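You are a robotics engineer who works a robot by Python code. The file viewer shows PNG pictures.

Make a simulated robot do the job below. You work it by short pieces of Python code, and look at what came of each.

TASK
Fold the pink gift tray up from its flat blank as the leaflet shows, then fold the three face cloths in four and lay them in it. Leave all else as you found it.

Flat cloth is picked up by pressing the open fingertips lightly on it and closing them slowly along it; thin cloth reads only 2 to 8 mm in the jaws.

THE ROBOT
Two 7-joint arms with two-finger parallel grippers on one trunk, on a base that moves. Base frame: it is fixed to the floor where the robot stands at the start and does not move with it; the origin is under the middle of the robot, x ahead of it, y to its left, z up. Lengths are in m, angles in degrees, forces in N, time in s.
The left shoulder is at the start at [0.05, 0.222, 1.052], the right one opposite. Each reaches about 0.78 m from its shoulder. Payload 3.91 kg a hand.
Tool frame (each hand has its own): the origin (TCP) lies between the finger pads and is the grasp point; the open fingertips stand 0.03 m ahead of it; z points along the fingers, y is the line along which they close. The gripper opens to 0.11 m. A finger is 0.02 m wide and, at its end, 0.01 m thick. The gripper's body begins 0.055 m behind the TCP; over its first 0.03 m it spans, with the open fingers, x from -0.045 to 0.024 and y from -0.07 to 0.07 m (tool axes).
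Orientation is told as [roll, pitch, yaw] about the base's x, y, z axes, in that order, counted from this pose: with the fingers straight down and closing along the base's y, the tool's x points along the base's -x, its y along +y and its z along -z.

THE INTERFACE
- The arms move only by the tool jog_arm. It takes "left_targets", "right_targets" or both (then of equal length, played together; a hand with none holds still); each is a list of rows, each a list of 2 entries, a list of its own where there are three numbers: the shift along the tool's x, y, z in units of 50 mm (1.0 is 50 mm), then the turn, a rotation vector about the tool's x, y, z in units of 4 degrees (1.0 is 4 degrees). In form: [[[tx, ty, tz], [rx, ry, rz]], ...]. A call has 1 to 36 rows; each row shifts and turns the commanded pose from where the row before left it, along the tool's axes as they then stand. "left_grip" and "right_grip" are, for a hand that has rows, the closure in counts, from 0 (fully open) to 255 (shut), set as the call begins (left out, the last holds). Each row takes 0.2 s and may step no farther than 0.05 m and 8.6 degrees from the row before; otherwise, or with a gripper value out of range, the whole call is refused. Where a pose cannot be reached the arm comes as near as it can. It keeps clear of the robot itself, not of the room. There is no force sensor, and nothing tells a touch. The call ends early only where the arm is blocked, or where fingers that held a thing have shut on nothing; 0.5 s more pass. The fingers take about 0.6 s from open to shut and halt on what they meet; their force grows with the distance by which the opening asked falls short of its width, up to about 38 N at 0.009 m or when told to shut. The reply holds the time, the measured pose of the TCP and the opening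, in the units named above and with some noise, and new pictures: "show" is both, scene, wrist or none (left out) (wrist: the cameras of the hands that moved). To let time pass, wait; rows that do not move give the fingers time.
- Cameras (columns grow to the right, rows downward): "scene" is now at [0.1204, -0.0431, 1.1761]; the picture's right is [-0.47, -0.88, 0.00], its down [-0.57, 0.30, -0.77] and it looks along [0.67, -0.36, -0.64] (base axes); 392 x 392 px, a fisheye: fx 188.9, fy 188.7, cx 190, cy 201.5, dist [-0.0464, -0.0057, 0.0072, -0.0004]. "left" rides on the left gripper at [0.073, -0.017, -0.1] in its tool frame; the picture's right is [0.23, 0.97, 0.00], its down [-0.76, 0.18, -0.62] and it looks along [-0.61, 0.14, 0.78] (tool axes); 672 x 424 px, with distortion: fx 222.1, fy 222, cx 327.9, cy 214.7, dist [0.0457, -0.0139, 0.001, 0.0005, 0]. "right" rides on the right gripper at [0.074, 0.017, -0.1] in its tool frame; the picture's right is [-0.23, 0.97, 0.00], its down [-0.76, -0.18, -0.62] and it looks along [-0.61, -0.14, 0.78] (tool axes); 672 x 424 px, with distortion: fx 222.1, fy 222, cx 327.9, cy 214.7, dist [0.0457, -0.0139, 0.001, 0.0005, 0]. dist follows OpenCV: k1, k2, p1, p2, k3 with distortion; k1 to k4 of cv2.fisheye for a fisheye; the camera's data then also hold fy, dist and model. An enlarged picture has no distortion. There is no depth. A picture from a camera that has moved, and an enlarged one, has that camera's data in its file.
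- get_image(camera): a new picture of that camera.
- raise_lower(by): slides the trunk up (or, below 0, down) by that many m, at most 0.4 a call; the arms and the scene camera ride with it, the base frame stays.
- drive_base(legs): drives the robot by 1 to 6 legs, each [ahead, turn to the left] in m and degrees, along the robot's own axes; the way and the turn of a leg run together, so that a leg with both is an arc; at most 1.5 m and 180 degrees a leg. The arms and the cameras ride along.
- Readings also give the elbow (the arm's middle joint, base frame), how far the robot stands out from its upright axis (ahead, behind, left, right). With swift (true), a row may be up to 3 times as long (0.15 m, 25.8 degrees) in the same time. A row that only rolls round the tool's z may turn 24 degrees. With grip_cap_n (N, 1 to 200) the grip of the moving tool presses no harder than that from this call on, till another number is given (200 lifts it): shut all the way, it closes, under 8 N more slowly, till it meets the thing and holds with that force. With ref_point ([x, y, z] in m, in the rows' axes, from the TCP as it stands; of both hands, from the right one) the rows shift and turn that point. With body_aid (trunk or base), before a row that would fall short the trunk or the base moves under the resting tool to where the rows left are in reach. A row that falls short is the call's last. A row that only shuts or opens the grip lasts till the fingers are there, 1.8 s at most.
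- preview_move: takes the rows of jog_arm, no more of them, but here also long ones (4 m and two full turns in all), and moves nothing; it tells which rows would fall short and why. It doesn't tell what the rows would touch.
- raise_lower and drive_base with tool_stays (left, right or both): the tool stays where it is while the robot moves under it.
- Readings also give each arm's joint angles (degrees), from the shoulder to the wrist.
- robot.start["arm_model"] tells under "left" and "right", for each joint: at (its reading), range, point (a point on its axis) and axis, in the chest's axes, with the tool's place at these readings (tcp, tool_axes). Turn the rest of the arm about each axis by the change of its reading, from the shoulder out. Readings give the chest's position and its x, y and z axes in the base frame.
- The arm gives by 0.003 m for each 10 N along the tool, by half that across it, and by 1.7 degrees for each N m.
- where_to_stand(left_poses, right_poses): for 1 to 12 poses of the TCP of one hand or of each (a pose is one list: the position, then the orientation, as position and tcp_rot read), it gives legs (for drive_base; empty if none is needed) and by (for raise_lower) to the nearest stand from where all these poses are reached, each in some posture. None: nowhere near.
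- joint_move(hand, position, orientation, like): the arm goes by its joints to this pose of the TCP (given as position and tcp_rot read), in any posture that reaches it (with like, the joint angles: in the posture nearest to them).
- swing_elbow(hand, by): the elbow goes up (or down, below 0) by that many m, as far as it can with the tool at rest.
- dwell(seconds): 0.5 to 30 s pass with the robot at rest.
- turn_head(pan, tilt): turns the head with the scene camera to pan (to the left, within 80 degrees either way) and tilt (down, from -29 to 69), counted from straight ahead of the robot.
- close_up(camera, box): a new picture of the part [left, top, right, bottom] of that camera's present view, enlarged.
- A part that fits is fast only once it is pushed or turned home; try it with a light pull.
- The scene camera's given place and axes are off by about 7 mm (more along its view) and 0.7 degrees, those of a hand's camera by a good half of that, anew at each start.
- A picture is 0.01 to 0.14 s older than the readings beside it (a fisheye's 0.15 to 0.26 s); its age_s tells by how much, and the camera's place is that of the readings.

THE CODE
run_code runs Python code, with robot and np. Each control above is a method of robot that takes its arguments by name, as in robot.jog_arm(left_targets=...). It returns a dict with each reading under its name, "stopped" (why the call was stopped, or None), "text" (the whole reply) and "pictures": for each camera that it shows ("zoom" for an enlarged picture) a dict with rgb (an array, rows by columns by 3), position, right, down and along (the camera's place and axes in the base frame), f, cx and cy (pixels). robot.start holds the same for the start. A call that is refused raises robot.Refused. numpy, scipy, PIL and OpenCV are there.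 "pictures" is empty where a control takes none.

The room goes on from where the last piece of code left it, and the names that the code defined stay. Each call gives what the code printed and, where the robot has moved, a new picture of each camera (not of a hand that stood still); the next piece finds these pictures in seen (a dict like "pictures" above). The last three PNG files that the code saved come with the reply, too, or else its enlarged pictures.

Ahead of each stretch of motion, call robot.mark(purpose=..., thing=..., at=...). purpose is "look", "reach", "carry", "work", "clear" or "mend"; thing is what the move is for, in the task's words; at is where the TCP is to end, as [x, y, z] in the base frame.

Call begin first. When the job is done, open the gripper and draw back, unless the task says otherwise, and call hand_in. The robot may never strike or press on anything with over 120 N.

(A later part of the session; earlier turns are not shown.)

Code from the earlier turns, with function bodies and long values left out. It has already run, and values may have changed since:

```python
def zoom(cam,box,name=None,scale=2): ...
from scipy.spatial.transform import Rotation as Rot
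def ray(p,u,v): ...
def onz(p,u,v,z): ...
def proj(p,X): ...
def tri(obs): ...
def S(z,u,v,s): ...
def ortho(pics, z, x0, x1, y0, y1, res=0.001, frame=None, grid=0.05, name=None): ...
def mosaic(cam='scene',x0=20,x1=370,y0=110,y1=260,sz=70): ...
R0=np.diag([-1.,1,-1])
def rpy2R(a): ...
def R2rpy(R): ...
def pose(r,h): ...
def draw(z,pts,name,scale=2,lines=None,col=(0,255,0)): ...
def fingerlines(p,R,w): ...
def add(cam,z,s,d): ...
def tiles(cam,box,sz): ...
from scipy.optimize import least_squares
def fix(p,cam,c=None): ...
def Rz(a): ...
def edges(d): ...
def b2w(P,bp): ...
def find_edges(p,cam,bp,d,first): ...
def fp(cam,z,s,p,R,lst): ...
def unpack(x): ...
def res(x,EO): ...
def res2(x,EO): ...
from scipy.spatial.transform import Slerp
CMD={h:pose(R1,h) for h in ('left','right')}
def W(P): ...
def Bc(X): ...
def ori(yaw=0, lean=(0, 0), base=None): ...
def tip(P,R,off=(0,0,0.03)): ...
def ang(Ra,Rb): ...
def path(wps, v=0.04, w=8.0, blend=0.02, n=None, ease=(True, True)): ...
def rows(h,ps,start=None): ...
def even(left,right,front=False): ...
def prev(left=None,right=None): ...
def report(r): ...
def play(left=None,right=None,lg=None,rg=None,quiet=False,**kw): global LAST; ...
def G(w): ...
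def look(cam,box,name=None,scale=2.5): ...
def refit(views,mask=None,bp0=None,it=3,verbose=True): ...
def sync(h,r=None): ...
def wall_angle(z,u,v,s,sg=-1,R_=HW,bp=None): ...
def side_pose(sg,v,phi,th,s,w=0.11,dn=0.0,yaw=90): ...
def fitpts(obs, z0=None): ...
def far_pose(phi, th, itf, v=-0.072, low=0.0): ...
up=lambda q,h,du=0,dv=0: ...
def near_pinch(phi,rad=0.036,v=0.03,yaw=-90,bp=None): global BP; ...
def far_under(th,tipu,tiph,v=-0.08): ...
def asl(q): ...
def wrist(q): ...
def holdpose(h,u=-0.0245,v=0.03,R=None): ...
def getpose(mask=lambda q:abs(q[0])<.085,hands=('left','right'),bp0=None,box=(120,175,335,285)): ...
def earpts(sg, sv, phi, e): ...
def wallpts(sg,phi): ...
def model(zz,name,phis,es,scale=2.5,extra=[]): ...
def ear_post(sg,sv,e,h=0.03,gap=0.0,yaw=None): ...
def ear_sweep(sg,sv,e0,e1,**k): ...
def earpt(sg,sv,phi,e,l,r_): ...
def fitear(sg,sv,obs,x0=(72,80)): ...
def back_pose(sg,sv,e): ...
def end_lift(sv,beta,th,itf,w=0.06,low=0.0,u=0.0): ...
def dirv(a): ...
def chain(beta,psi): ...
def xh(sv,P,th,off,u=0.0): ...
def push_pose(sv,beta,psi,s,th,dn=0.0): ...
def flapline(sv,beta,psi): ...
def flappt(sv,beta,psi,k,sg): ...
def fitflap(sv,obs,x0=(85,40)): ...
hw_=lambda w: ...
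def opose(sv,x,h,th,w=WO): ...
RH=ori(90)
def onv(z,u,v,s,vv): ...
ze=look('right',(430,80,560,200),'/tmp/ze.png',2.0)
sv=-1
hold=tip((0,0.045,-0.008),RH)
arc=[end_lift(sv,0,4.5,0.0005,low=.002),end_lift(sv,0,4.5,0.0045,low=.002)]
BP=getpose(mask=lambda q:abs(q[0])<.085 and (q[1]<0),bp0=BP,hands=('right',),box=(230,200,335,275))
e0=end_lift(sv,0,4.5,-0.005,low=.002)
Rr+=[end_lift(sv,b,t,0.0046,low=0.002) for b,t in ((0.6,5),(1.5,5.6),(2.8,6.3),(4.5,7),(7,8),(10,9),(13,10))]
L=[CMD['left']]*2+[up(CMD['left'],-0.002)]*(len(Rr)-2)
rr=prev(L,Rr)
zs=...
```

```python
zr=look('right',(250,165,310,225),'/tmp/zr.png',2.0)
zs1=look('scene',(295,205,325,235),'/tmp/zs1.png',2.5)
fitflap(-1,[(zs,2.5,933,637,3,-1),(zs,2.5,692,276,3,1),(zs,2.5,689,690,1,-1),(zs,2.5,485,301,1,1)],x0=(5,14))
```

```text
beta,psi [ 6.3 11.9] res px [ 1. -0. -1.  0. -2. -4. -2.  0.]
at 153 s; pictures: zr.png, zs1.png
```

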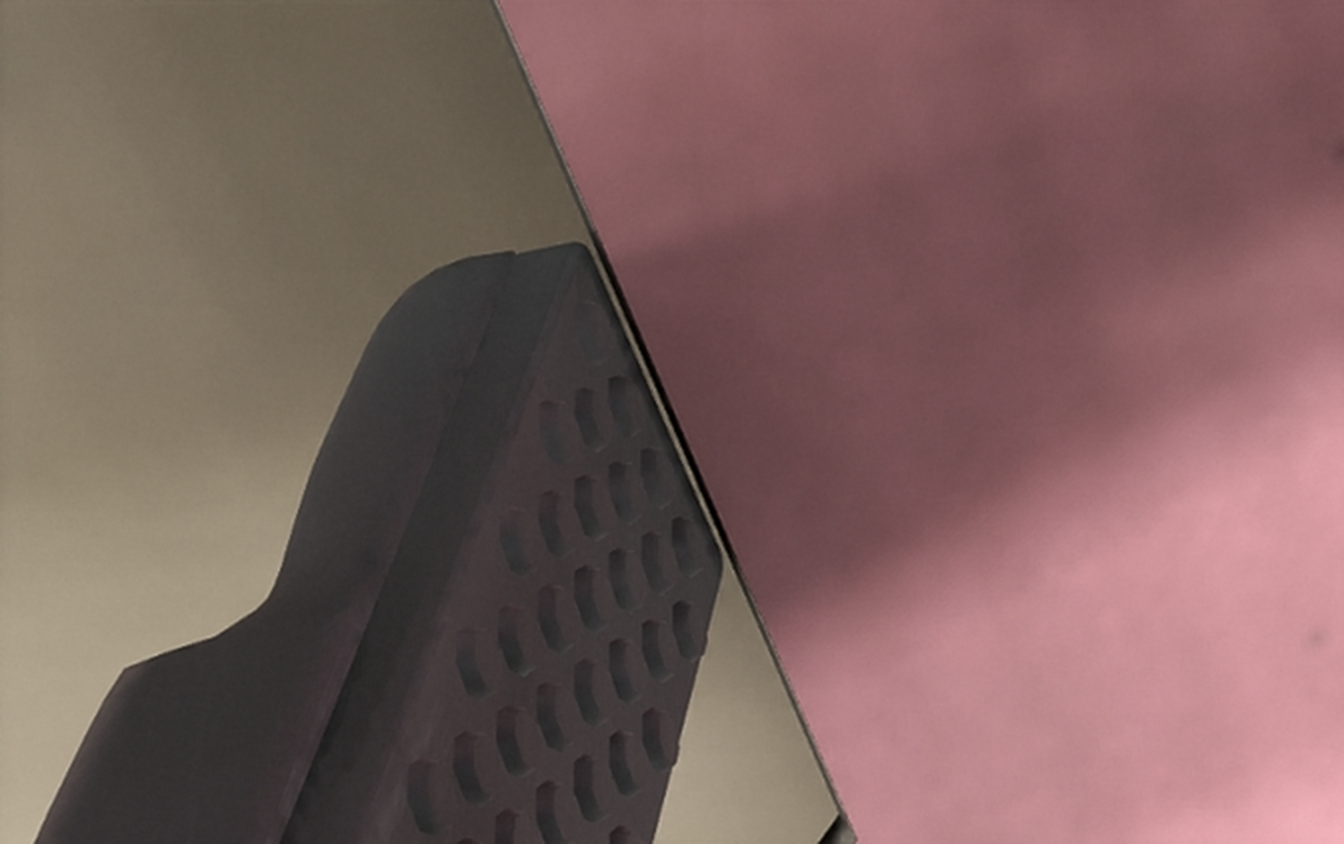

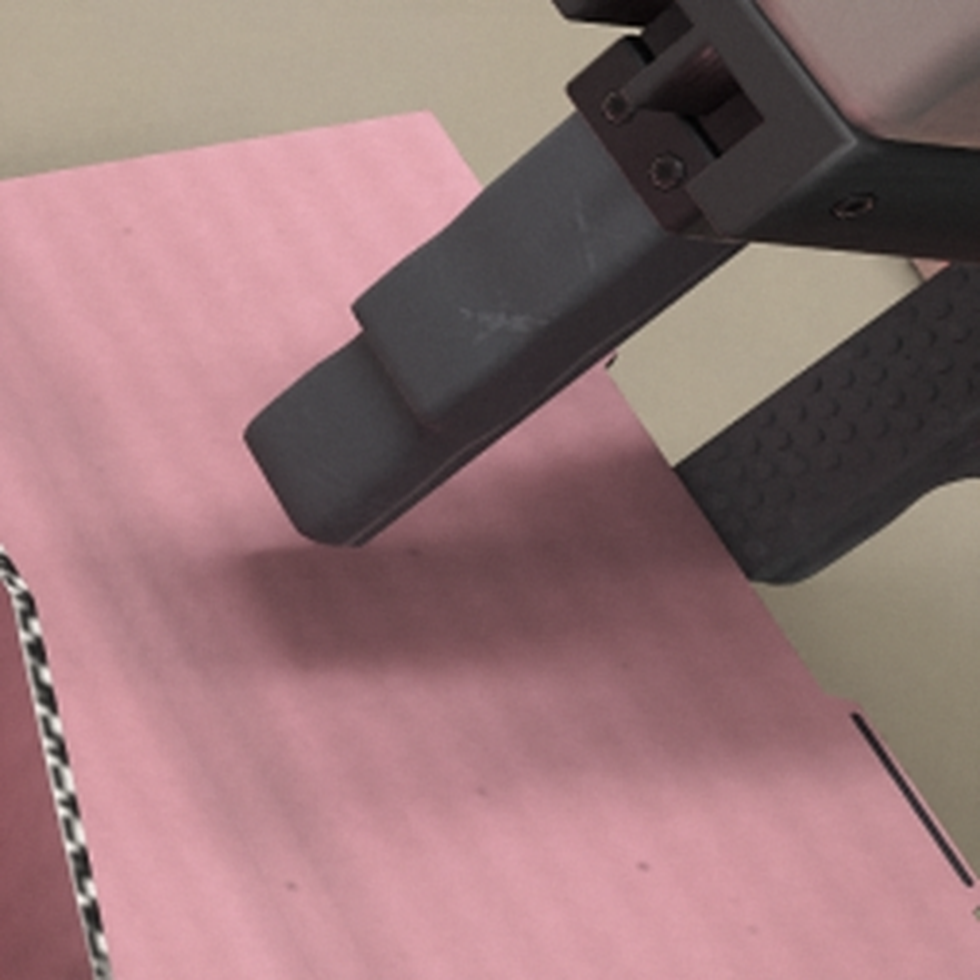

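```python
Rr=[end_lift(sv,b,t,i,low=0.002) for b,t,i in ((14.5,10.3,.0046),(17,11,.0047),(20,11.7,.0048),(23,12.3,.0049),(25,12.7,.005))]
robot.mark(purpose='work',thing='pink gift tray: right end wall',at=list(map(float,Rr[-1][0])))
r=play(None,Rr)
zs=look('scene',(235,180,325,270),'/tmp/zs0.png',2.5)
zr=look('right',(250,165,310,225),'/tmp/zr.png',2.0)
```

```text
left tcpB [-0.0007  0.0444  0.0295] err [-0.5618 -0.4445  9.5   ] rot [0.1 0.1 0.2] w 0.0543 q [72.4, -8.0, -92.4, 69.9, 73.6, -84.4, 164.9]
right tcpB [-0.0007 -0.2584  0.0929] err [-0.7248  0.8162 -0.4273] rot [-0.3 -0.3 -0.1] w 0.06 q [59.2, 84.4, -69.1, 100.4, 97.3, -76.6, 17.9]
t 154.0 chest z 1.146 stopped None
at 154 s; pictures: scene, right, zs0.png, zr.png
```

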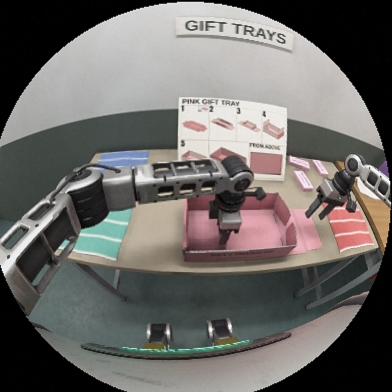

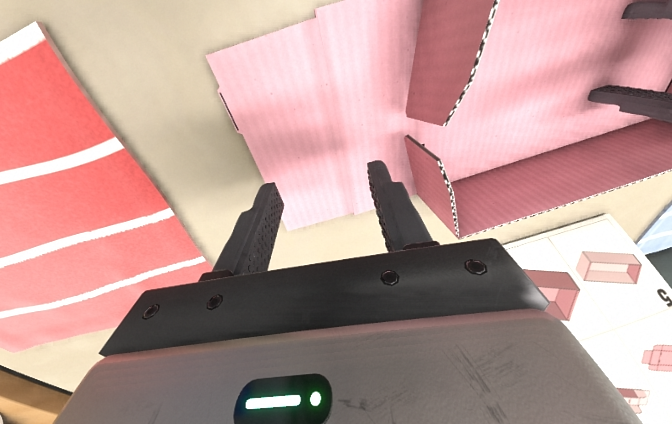

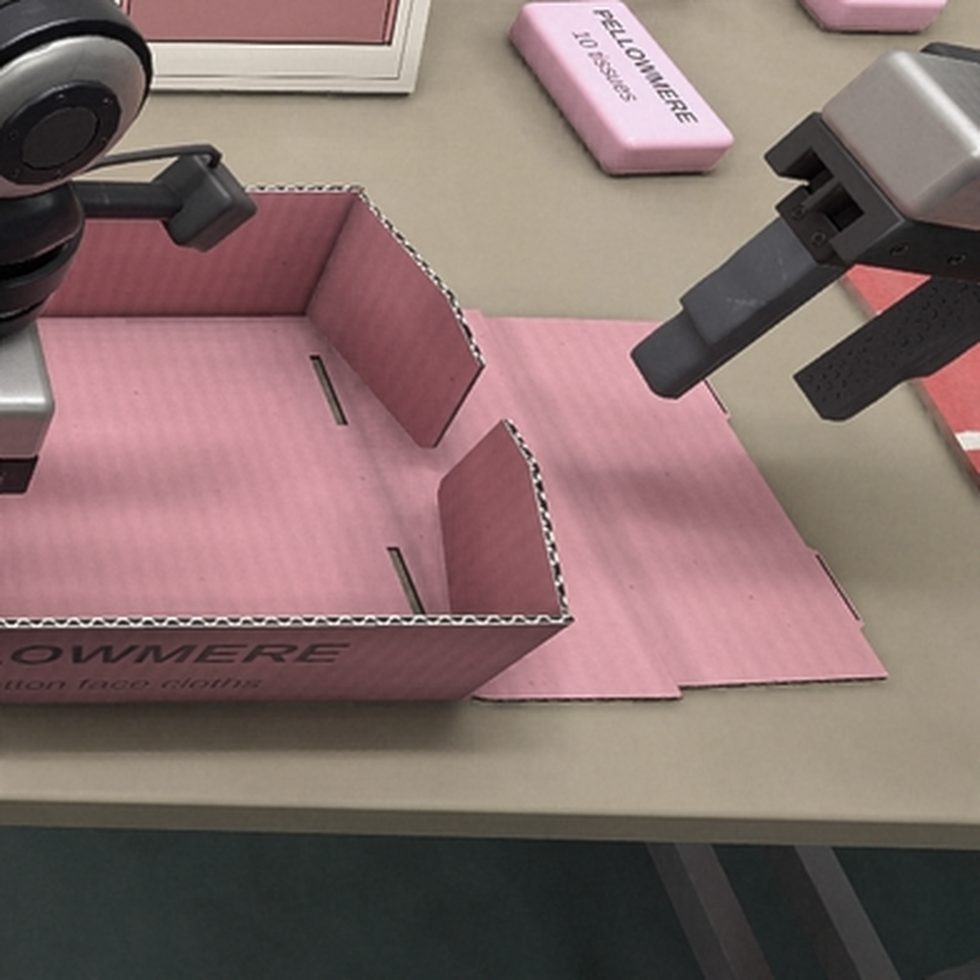

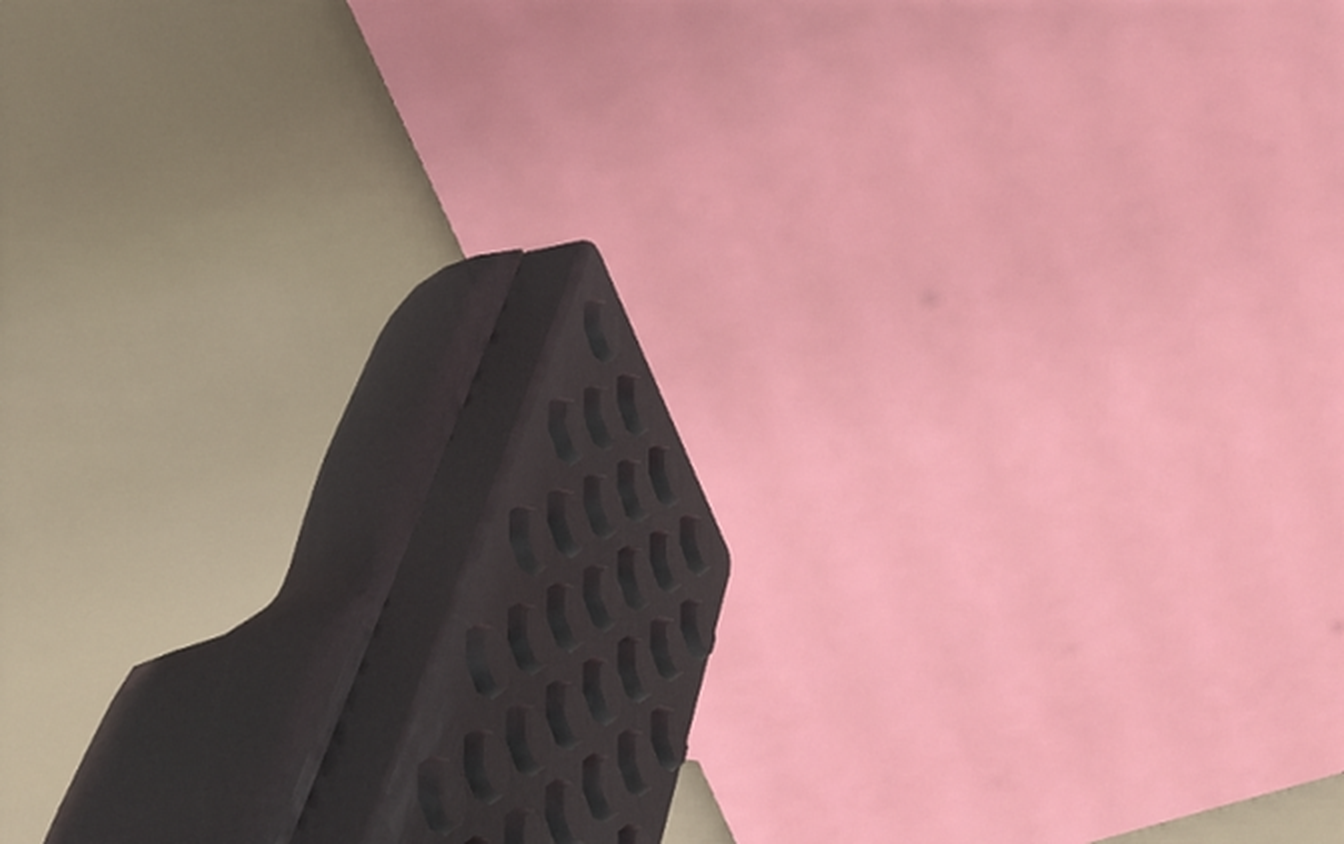

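```python
BP=getpose(mask=lambda q:abs(q[0])<.085 and (q[1]<0),bp0=BP,hands=('right',),box=(230,200,335,275))
VP=0.04
Rw=ori(90,(-5,0))
pin=tip((-0.0865-0.0263*np.tan(np.radians(5)),VP,0.025),Rw)
def pitch(q,a):
    ax=Rz(BP[3])@np.array([1.,0,0]);Q=Rot.from_rotvec(-np.radians(a)*ax).as_matrix();c=W((0,0.150,-0.0027))
    return (c+Q@(q[0]-c),Q@q[1])
print(Bc(pin[0]),Bc(pitch(pin,3.5)[0]))
L=path([CMD['left'],tip((-0.005,0.045,0.012),RH),tip((-0.038,0.043,0.072),ori(90,(-2,0))),tip((-0.05,0.042,0.088),ori(90,(-3,0))),tip((-0.080,0.041,0.088),Rw),tip((-0.089,VP,0.07),Rw),pin],v=0.03,blend=0.006)
Rr=path([CMD['right'],xh(sv,(0.14,0.062),22,-.01),xh(sv,(0.163,0.04),28,-.01),xh(sv,(0.162,0.014),30,-.01)],n=len(L),blend=0.008)
for q in L: print(Bc(q[0]+q[1][:,2]*.03).round(3),end=' ')
rr=prev(L+[pitch(pin,3.5)],Rr+[push_pose(sv,7.5,3,.016,30)])
if 'every row' in rr['text']:
    robot.mark(purpose='mend',thing='pink gift tray: pinch the near wall to tilt the right flap off the table',at=list(map(float,pin[0])))
    r=play(L,Rr,rg=255,quiet=True)
    r=play([pin],None,lg=255)
    zs=look('scene',(180,170,335,280),'/tmp/zs0.png',2.5)
```

```text
fit [  0.5743  -0.3008   0.8032 -10.2702] 127 0.17895837651007998 mm
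moved [-0.0002 -0.0002  0.    ] 0.05
[-0.0914  0.04    0.0549] [-0.0914  0.0437  0.0615]
[-0.003  0.045  0.003] [-0.014  0.044  0.028] [-0.027  0.044  0.051] [-0.04   0.043  0.075] [-0.06   0.042  0.088] [-0.083  0.041  0.082] [-0.089  0.04   0.056] [-0.089  0.04   0.035] [-0.089  0.04   0.025] left hand would fall short: row 6 (row 6: joint 6, 7 at its end (1 is at the shoulder); short by 0.017 m and 1.0 degrees; another posture of the arm reaches the last pose; with body_aid the robot looks for a place from which the rows are in reach)
at 154 s; pictures: scene, 616_zoom.png, 617_zoom.png, 618_zoom.png
```

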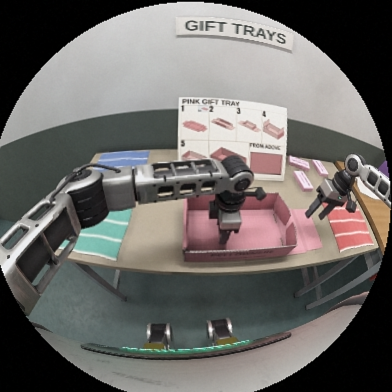

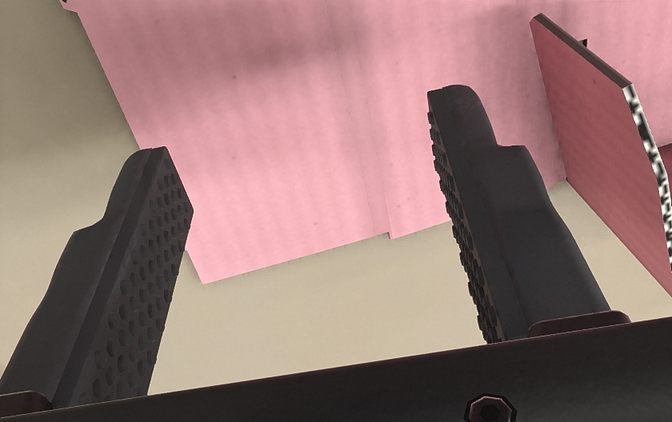

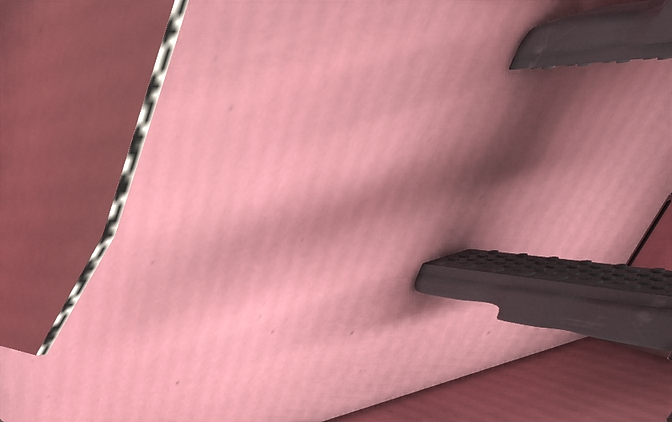

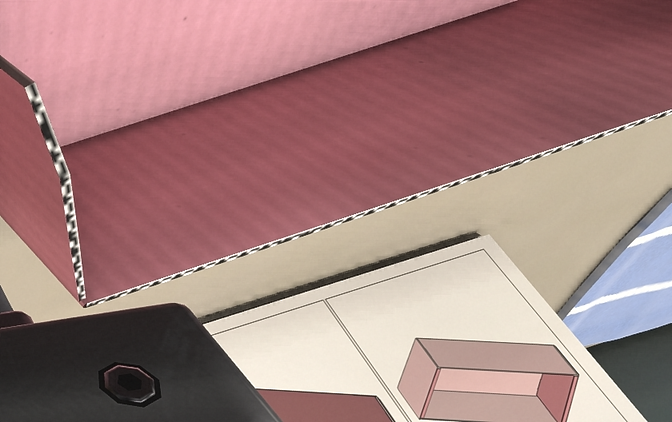

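```python
def pinpath(sg,VP,lv,h=0.025):
    Rw=Rz(BP[3])@Rot.from_rotvec(np.radians([0,sg*5,0])).as_matrix()@Rot.from_rotvec(np.radians([-lv,0,0])).as_matrix()@Rz(90)@R0
    pin=tip((sg*(0.0865+(h+.0013)*np.tan(np.radians(5))),VP,h),Rw)
    vv=lambda t:0.045+(VP-0.045)*t
    Rm=lambda t:Slerp([0,1],Rot.from_matrix(np.array([RH,Rw])))(t).as_matrix()
    return pin,path([CMD['left'],tip((sg*0.005,0.045,0.012),RH),tip((sg*0.036,vv(.4),0.074),Rm(.5)),tip((sg*0.05,vv(.6),0.092),Rm(.7)),tip((sg*0.082,vv(.9),0.092),Rw),tip((sg*0.091,VP,0.07),Rw),pin],v=0.028,blend=0.006)
for sg,VP,lv in ((1,0.05,0),(1,0.04,12),(1,0.02,20),(-1,0.04,15),(-1,0.0,15),(-1,-0.02,20)):
    pin,L=pinpath(sg,VP,lv);print(sg,VP,lv,end=': ');rr=prev(L+[pitch(pin,3.5),up(pin,-0.004)],None)
```

```text
1 0.05 0: every row is in reach
1 0.04 12: every row is in reach
1 0.02 20: every row is in reach
-1 0.04 15: every row is in reach
-1 0.0 15: every row is in reach
-1 -0.02 20: every row is in reach
at 154 s; pictures: scene
```

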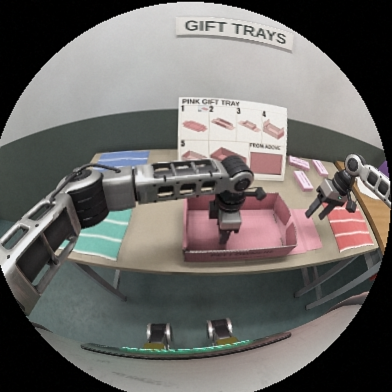

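```python
pin,L=pinpath(1,0.02,18,h=0.024)
for q in L: print(Bc(q[0]+q[1][:,2]*.03).round(3),end=' ')
Rr=path([CMD['right'],xh(sv,(0.14,0.062),22,-.01),xh(sv,(0.163,0.04),28,-.01),xh(sv,(0.162,0.014),30,-.01)],n=len(L),blend=0.008)
rr=prev(L+[pitch(pin,3.5)],Rr+[push_pose(sv,7.5,3,.016,30)])
if 'every row' in rr['text']:
    robot.mark(purpose='mend',thing='pink gift tray: pinch the far wall to tilt the right flap off the table',at=list(map(float,pin[0])))
    r=play(L,Rr,rg=255,quiet=True)
    r=play([pin],None,lg=255)
    if r['left_gripper_width']>0.0005:
        r=play([pitch(pin,a) for a in (0.9,2.4,3.6)],None)
    zs=look('scene',(180,170,335,280),'/tmp/zs0.png',2.5)
    zr=look('right',(200,60,440,260),'/tmp/zr.png',2.0)
```

```text
[0.003 0.045 0.004] [0.014 0.042 0.03 ] [0.027 0.038 0.055] [0.041 0.033 0.08 ] [0.063 0.027 0.092] [0.085 0.022 0.084] [0.09  0.02  0.057] [0.089 0.02  0.034] [0.089 0.02  0.024] every row is in reach
left tcpB [0.0911 0.0284 0.0524] err [-0.0766 -0.8425 -0.0231] rot [-0.2  0.  -0.2] w 0.0024 q [71.8, -12.6, -78.4, 41.6, 82.7, -76.6, 137.0]
right tcpB [ 0.0001 -0.3341  0.0341] err [ 0.1018  0.0515 -0.8808] rot [-0. -0. -0.] w 0.0 q [50.2, 80.5, -71.3, 69.9, 122.1, -75.1, -17.4]
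t 156.8 chest z 1.1456 stopped None
left tcpB [0.0907 0.0321 0.0602] err [-0.5395 -0.8655  0.305 ] rot [ 0.3  0.1 -0.1] w 0.0021 q [71.8, -9.2, -78.5, 46.2, 85.3, -75.0, 137.5]
right tcpB [ 0.0001 -0.3343  0.0341] err [ 0.1375 -0.1453 -0.8808] rot [-0. -0. -0.] w 0.0 q [50.1, 80.5, -71.3, 69.9, 122.2, -75.1, -17.4]
t 157.9 chest z 1.146 stopped None
at 158 s; pictures: scene, right, left, zs0.png, zr.png
```

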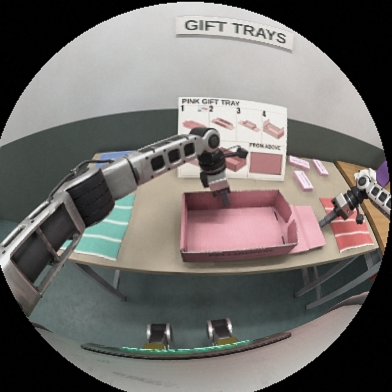

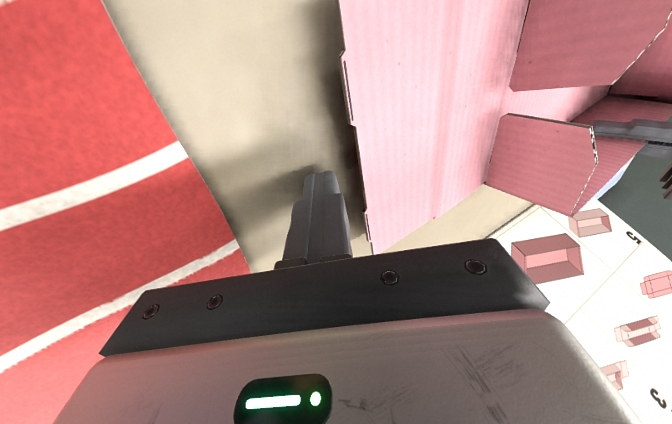

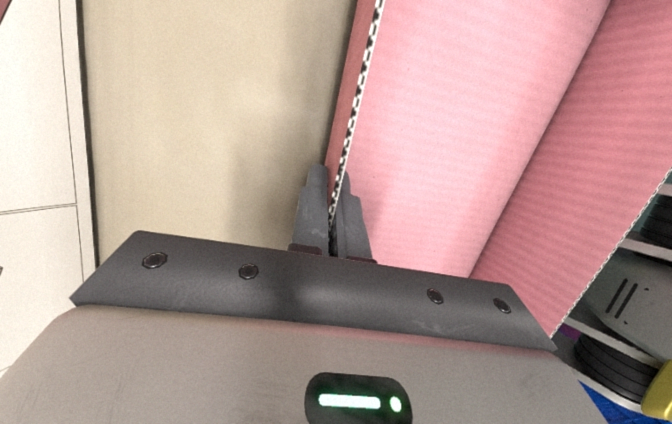

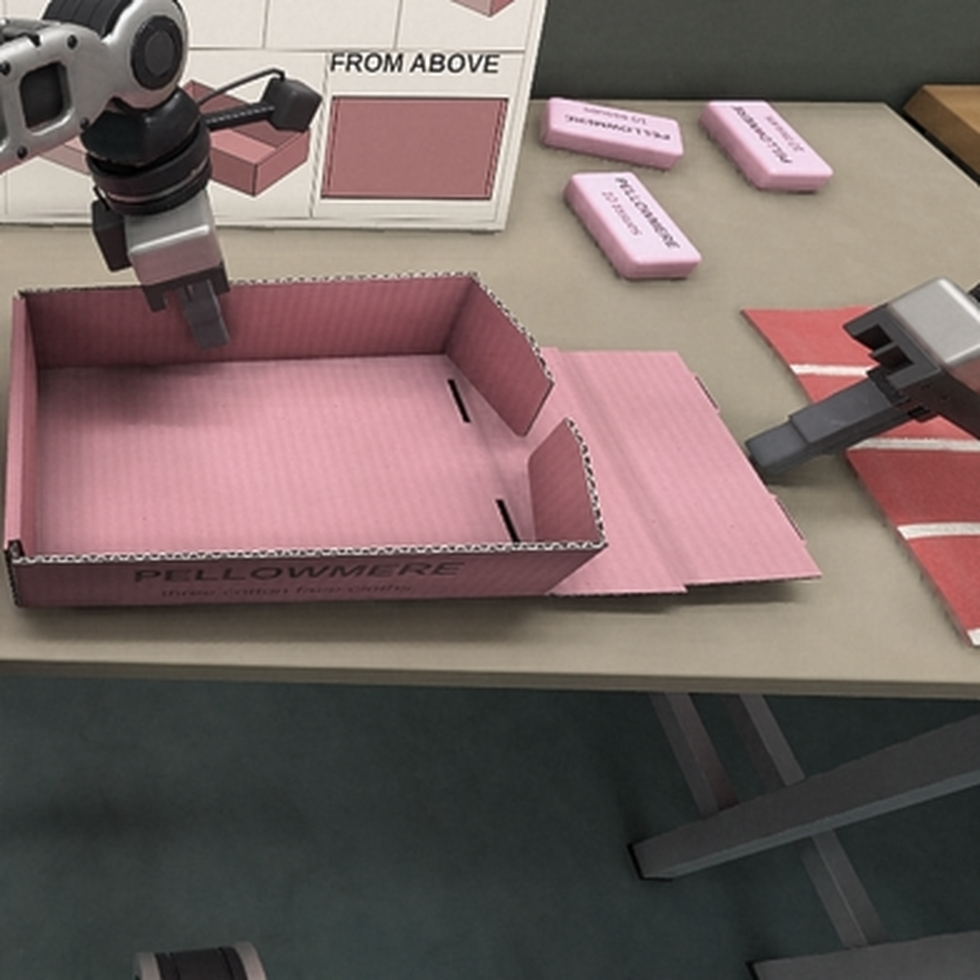

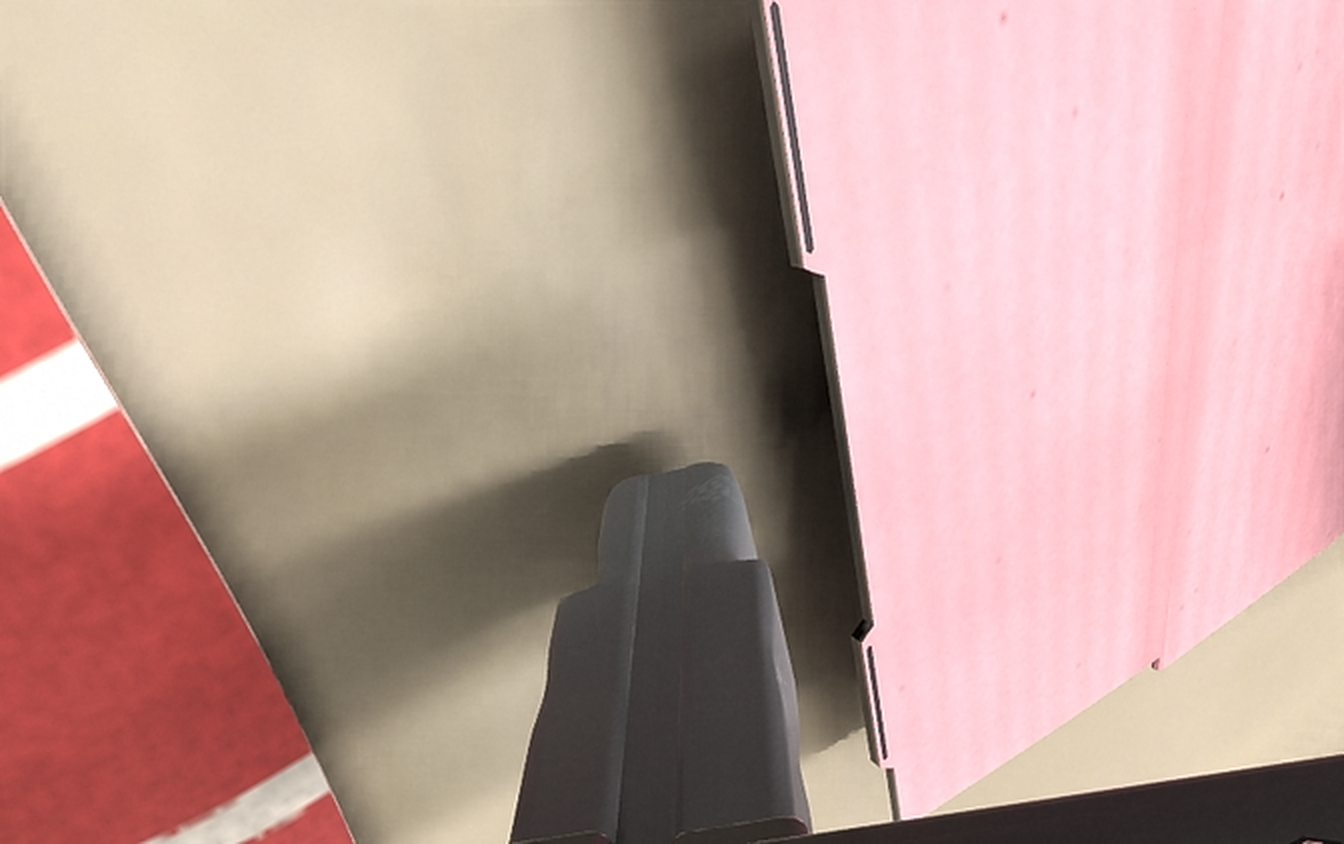

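```python
X,e=tri([S(zr,823,275,2),S(zs,768,493,2.5)]);print(Bc(X),e)
print(onv(zr,823,275,2,-0.2985),onv(zr,872,622,2,-0.2985))
print(onv(zs,677,352,2.5,-0.2985),onv(zs,821,575,2.5,-0.2985))
```

```text
[-0.0325 -0.2964  0.0232] [0.001, 0.001]
[-0.0346 -0.2985  0.0259] [ 0.0226 -0.2985  0.0257]
[ 0.0787 -0.2985  0.0232] [-0.082  -0.2985  0.0205]
at 158 s; pictures: none, as the robot has not moved
```

```python
Rr=[xh(sv,(0.156,0.011),30,-.01),xh(sv,(0.147,0.0098),30,-.01),xh(sv,(0.1415,0.0098),30,-.01)]
Rr+=[push_pose(sv,*a,dn=0.001) for a in ((8.5,5,.016,32),(10,9,.018,34),(13,13,.02,36),(17,15,.021,38),(22,14,.022,39),(25,13,.022,40),(27,13,.022,40))]
hp=up(pin,-0.003)
L=[CMD['left']]*3+[pitch(pin,2.8),pitch(pin,1.4),pitch(pin,0.2),hp]
L+=[hp]*(len(Rr)-len(L))
rr=prev(L,Rr)
if 'every row' in rr['text']:
    robot.mark(purpose='work',thing='pink gift tray: raise the right end wall',at=list(map(float,Rr[-1][0])))
    r=play(L,Rr)
    zs=look('scene',(235,180,325,270),'/tmp/zs0.png',2.5)
    model(zs,'/tmp/zs0.png',{-1:85,1:85},{(-1,-1):78,(1,-1):77,(-1,1):90,(1,1):90},2.5,extra=flapline(sv,27,13))
    zr=look('right',(330,0,630,220),'/tmp/zr.png',2.0)
```

```text
every row is in reach
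left tcpB [0.0914 0.0304 0.0522] err [0.175  1.1341 2.7769] rot [-0.1  0.  -0.3] w 0.0021 q [72.2, -12.4, -79.7, 41.5, 84.1, -76.1, 136.8]
right tcpB [-0.0002 -0.2867  0.0797] err [-0.1557 -0.2387 -0.748 ] rot [ 0.2 -0.2 -0.1] w 0.0 q [50.1, 83.2, -67.9, 77.2, 130.9, -77.7, -13.7]
t 160.2 chest z 1.146 stopped None
at 160 s; pictures: scene, right, left, zs0.png, zr.png
```

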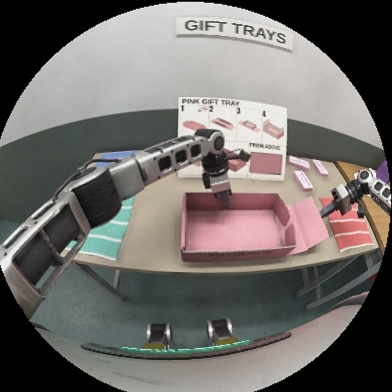

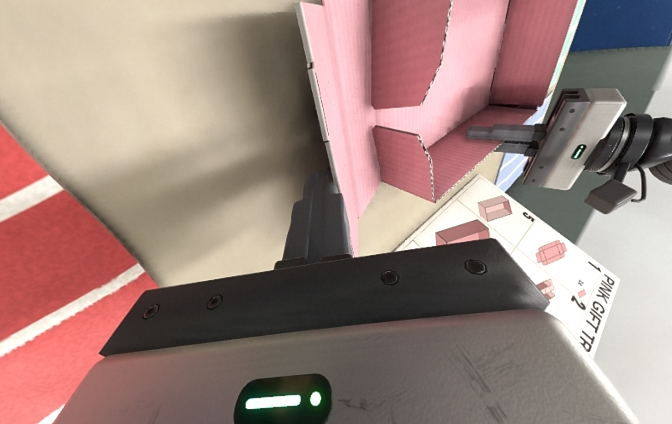

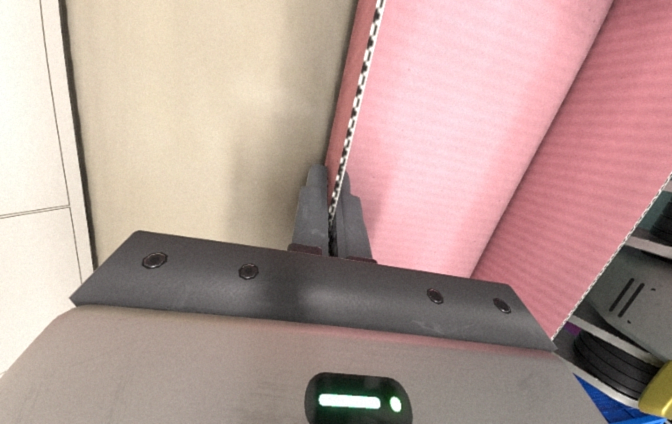

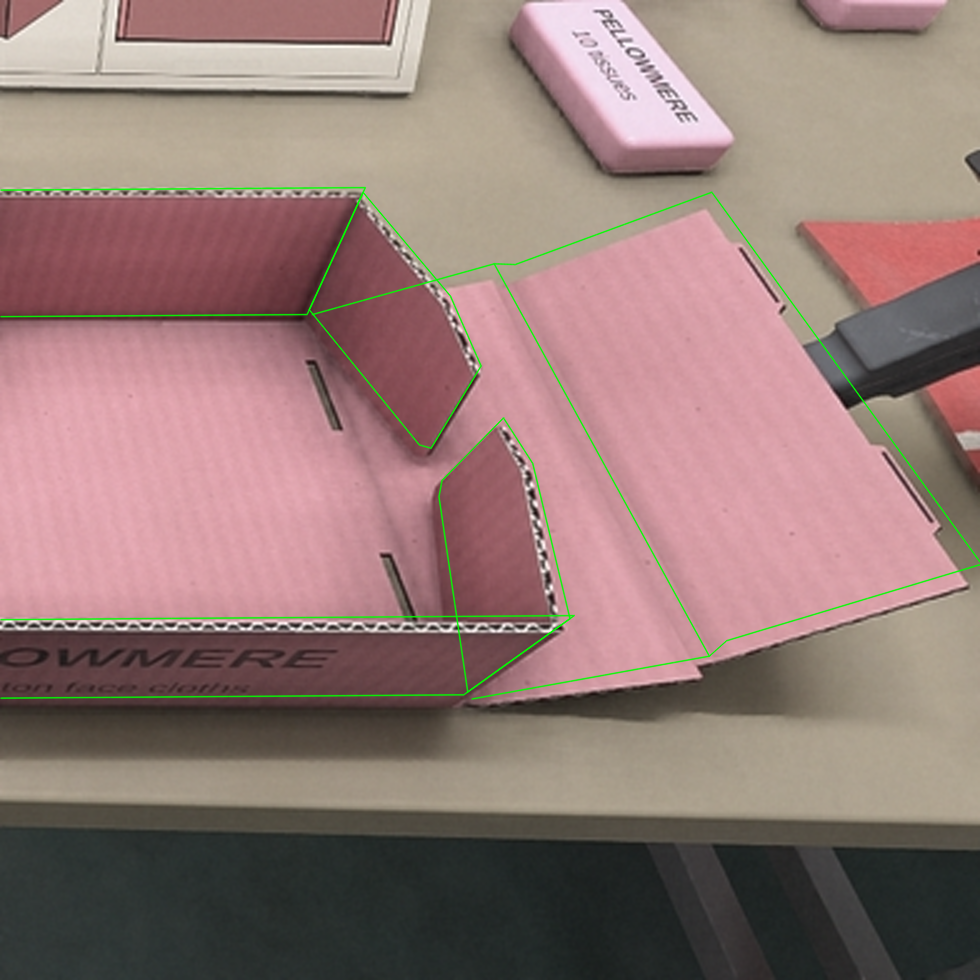

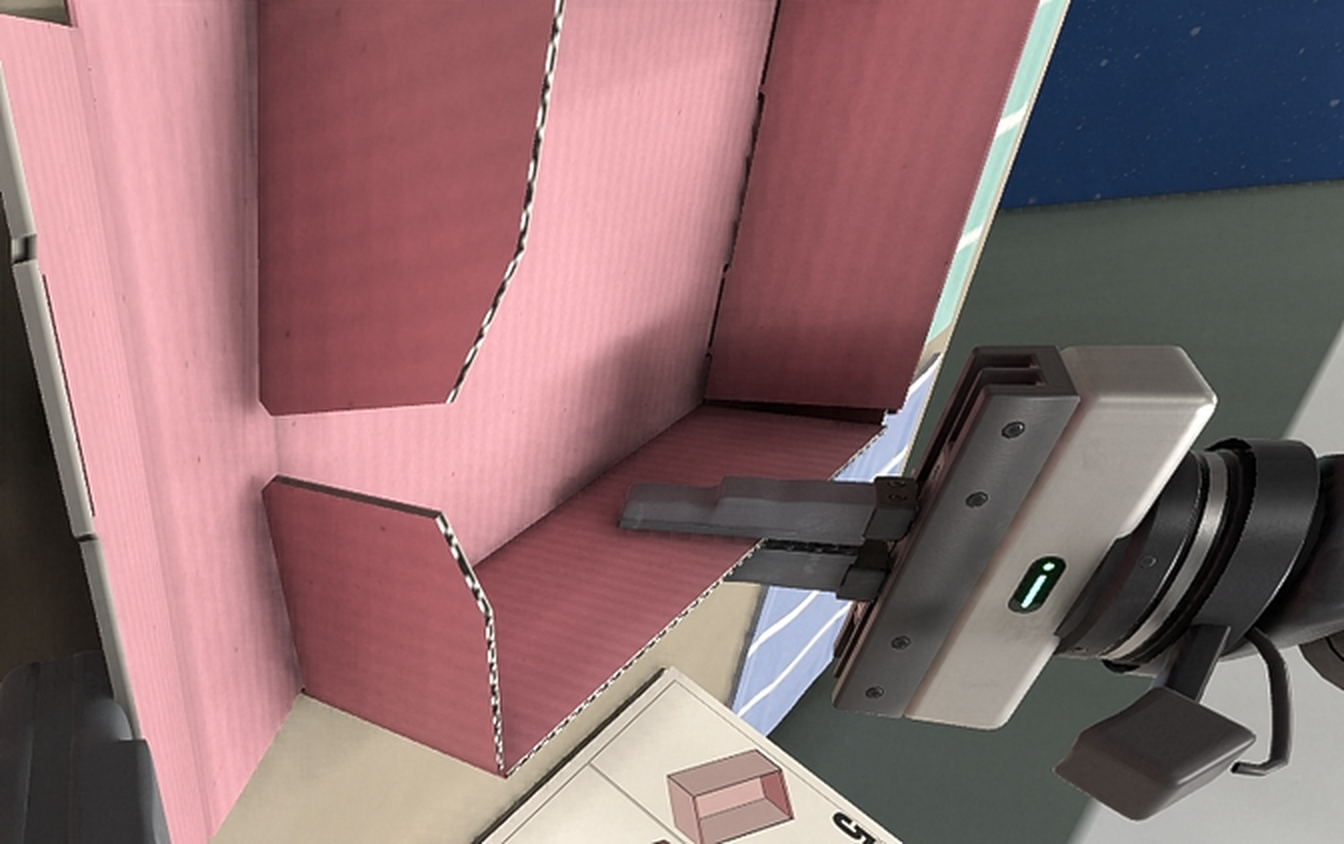

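```python
b0=fitpts([(zs,306,362,2.5,(0.0636,-0.1394)),(zs,335,431,2.5,(0.028,-0.1394)),(zs,381,555,2.5,(-0.028,-0.1394)),(zs,304,320,2.5,(0.0852,-0.1442))])
print(b0,Bc(b0[:3]))
try:
    b=getpose(mask=lambda q:abs(q[0])<.085 and (-0.15<q[1]<0),bp0=b0,hands=(),box=(230,200,300,275))
except Exception as e: print(e)
pr=fix(robot.get_image(camera='right')['pictures']['right'],'right')
p=proj(pr,W((0.0,0.14,0.002)))[0];print(p)
zt=look('right',(p[0]-35,max(0,p[1]-62),p[0]+35,p[1]+50),'/tmp/zt.png',2.0)
ze=look('right',(340,70,440,160),'/tmp/ze.png',2.0)
zl_=look('scene',(165,195,235,265),'/tmp/zl.png',2.5)
```

```text
res mm [0.9 0.4 0.6 1.1]
[  0.5741  -0.298    0.8032 -11.1963] [-0.0007  0.0028  0.    ]
too many indices for array: array is 1-dimensional, but 2 were indexed
[499.9766  46.5324]
at 160 s; pictures: zt.png, ze.png, zl.png
```

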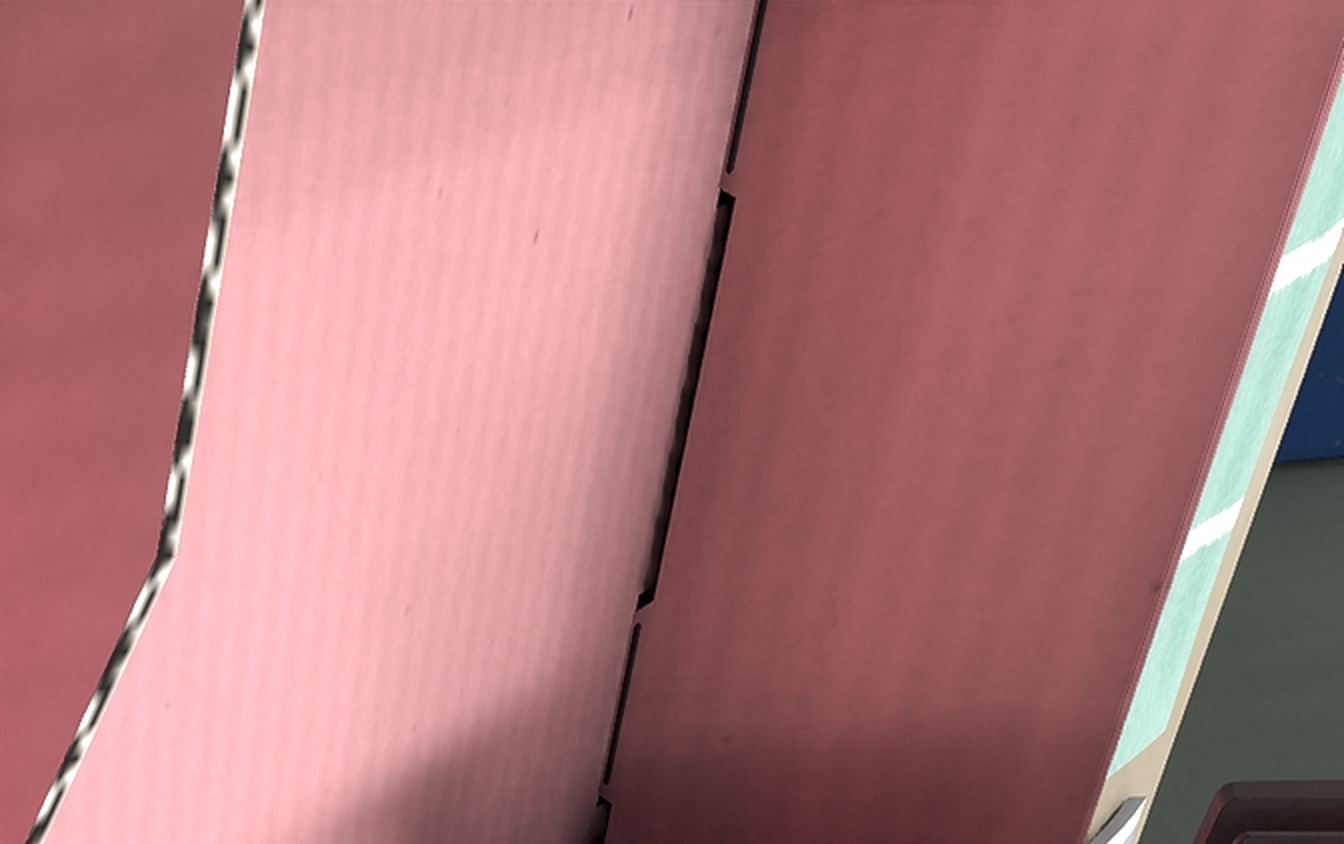

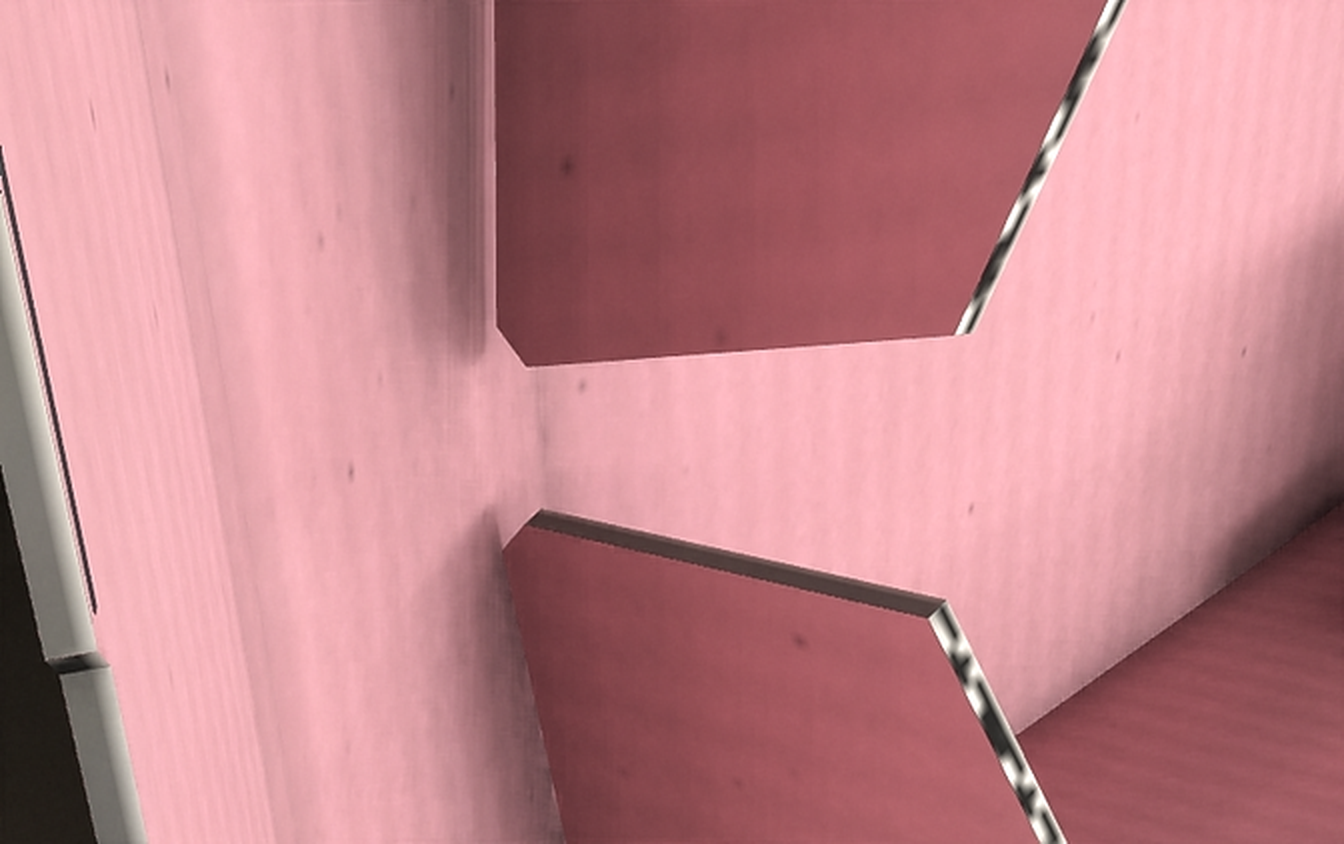

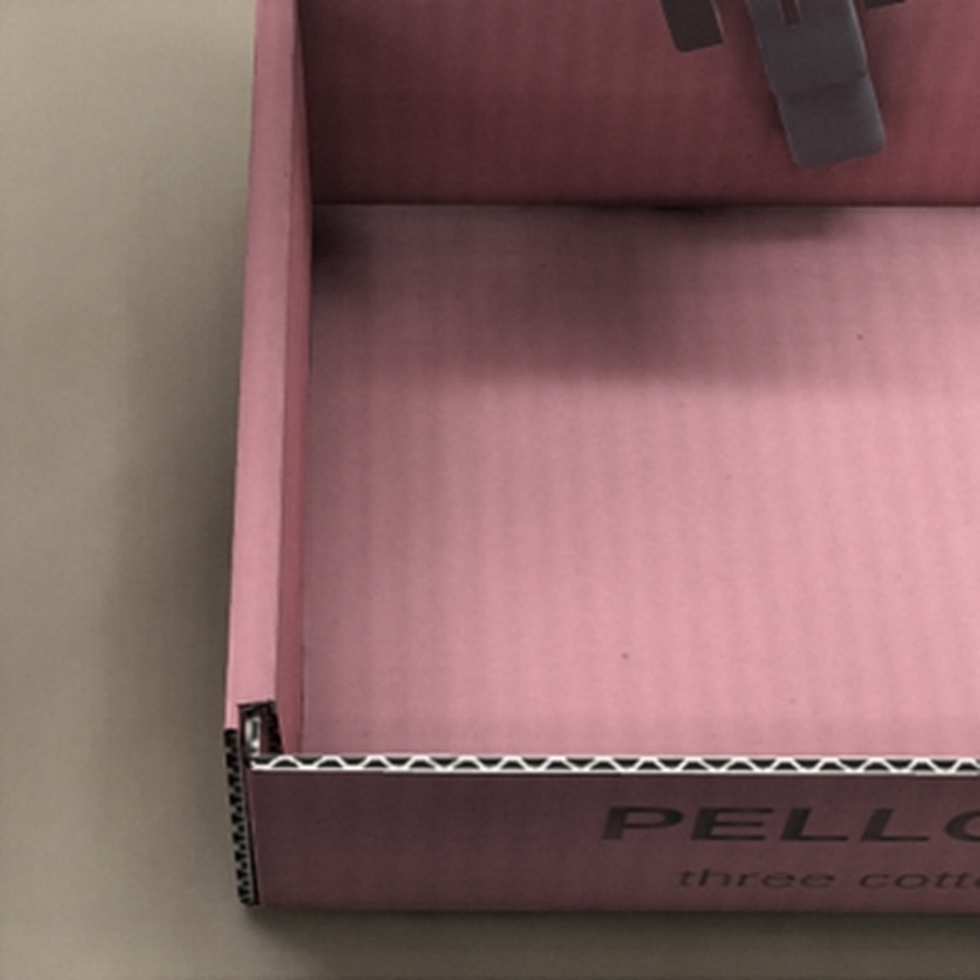

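```python
def fit3(obs,b0=None):
    # obs: (picture,u,v,scale,(bu,bv,bh))
    b0=BP if b0 is None else b0
    def rs(y):
        bp=np.array([y[0],y[1],b0[2],y[2]]);o=[]
        for z,u,v,s,P in obs:
            X=b2w(np.array(P,float),bp)[0];d=ray(*S(z,u,v,s));w=X-z['position'];o.append((w-d*(w@d))*1000)
        return np.concatenate(o)
    s=least_squares(rs,b0[[0,1,3]],x_scale=[.001,.001,.1]);b=np.array([s.x[0],s.x[1],b0[2],s.x[2]])
    print('res mm',np.linalg.norm(s.fun.reshape(-1,3),axis=1).round(1),'moved',Bc(b[:3]).round(4),round(b[3]-BP[3],2));return b
BP=fit3([(zs,306,362,2.5,(0.0636,-0.1394,0)),(zs,335,431,2.5,(0.028,-0.1394,0)),(zs,381,555,2.5,(-0.028,-0.1394,0)),(zl_,312,204,2.5,(0.0852,0.1398,0)),(zl_,240,905,2.5,(-0.0875,0.1498,-0.001)),(zt,718,205,2,(-0.028,0.1394,0)),(zt,640,593,2,(0.028,0.1394,0))])
x=fitflap(-1,[(zs,2.5,967,585,3,-1),(zs,2.5,707,210,3,1),(zs,2.5,702,676,1,-1),(zs,2.5,493,280,1,1)],x0=(22,17))
Rr=[push_pose(sv,*a) for a in ((29,14,.023,40),(33,14,.024,40),(37,14,.025,40),(40,14,.025,40))]
r=play(None,Rr)
zs=look('scene',(235,180,325,270),'/tmp/zs0.png',2.5)
model(zs,'/tmp/zs0.png',{-1:85,1:85},{(-1,-1):78,(1,-1):77,(-1,1):90,(1,1):90},2.5,extra=flapline(sv,40,14))
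zr=look('right',(300,0,600,220),'/tmp/zr.png',2.0)
```

```text
res mm [0.2 0.8 0.4 0.5 0.7 0.6 0.6] moved [-0.0013  0.0033  0.    ] -0.87
beta,psi [21.1 22.7] res px [ 3.  0.  1. -2. -2.  2.  0.  2.]
left tcpB [0.092  0.028  0.0522] err [-0.138   0.5687  2.7769] rot [-0.1  0.1 -0.5] w 0.0021 q [72.2, -12.5, -79.7, 41.4, 84.2, -76.2, 136.5]
right tcpB [ 0.     -0.2646  0.1033] err [ 0.0482 -0.501  -0.1689] rot [-0.1  0.  -0.1] w 0.0 q [51.0, 86.5, -66.4, 86.1, 130.2, -75.3, -6.6]
t 161.4 chest z 1.146 stopped None
at 161 s; pictures: scene, right, zs0.png, zr.png
```

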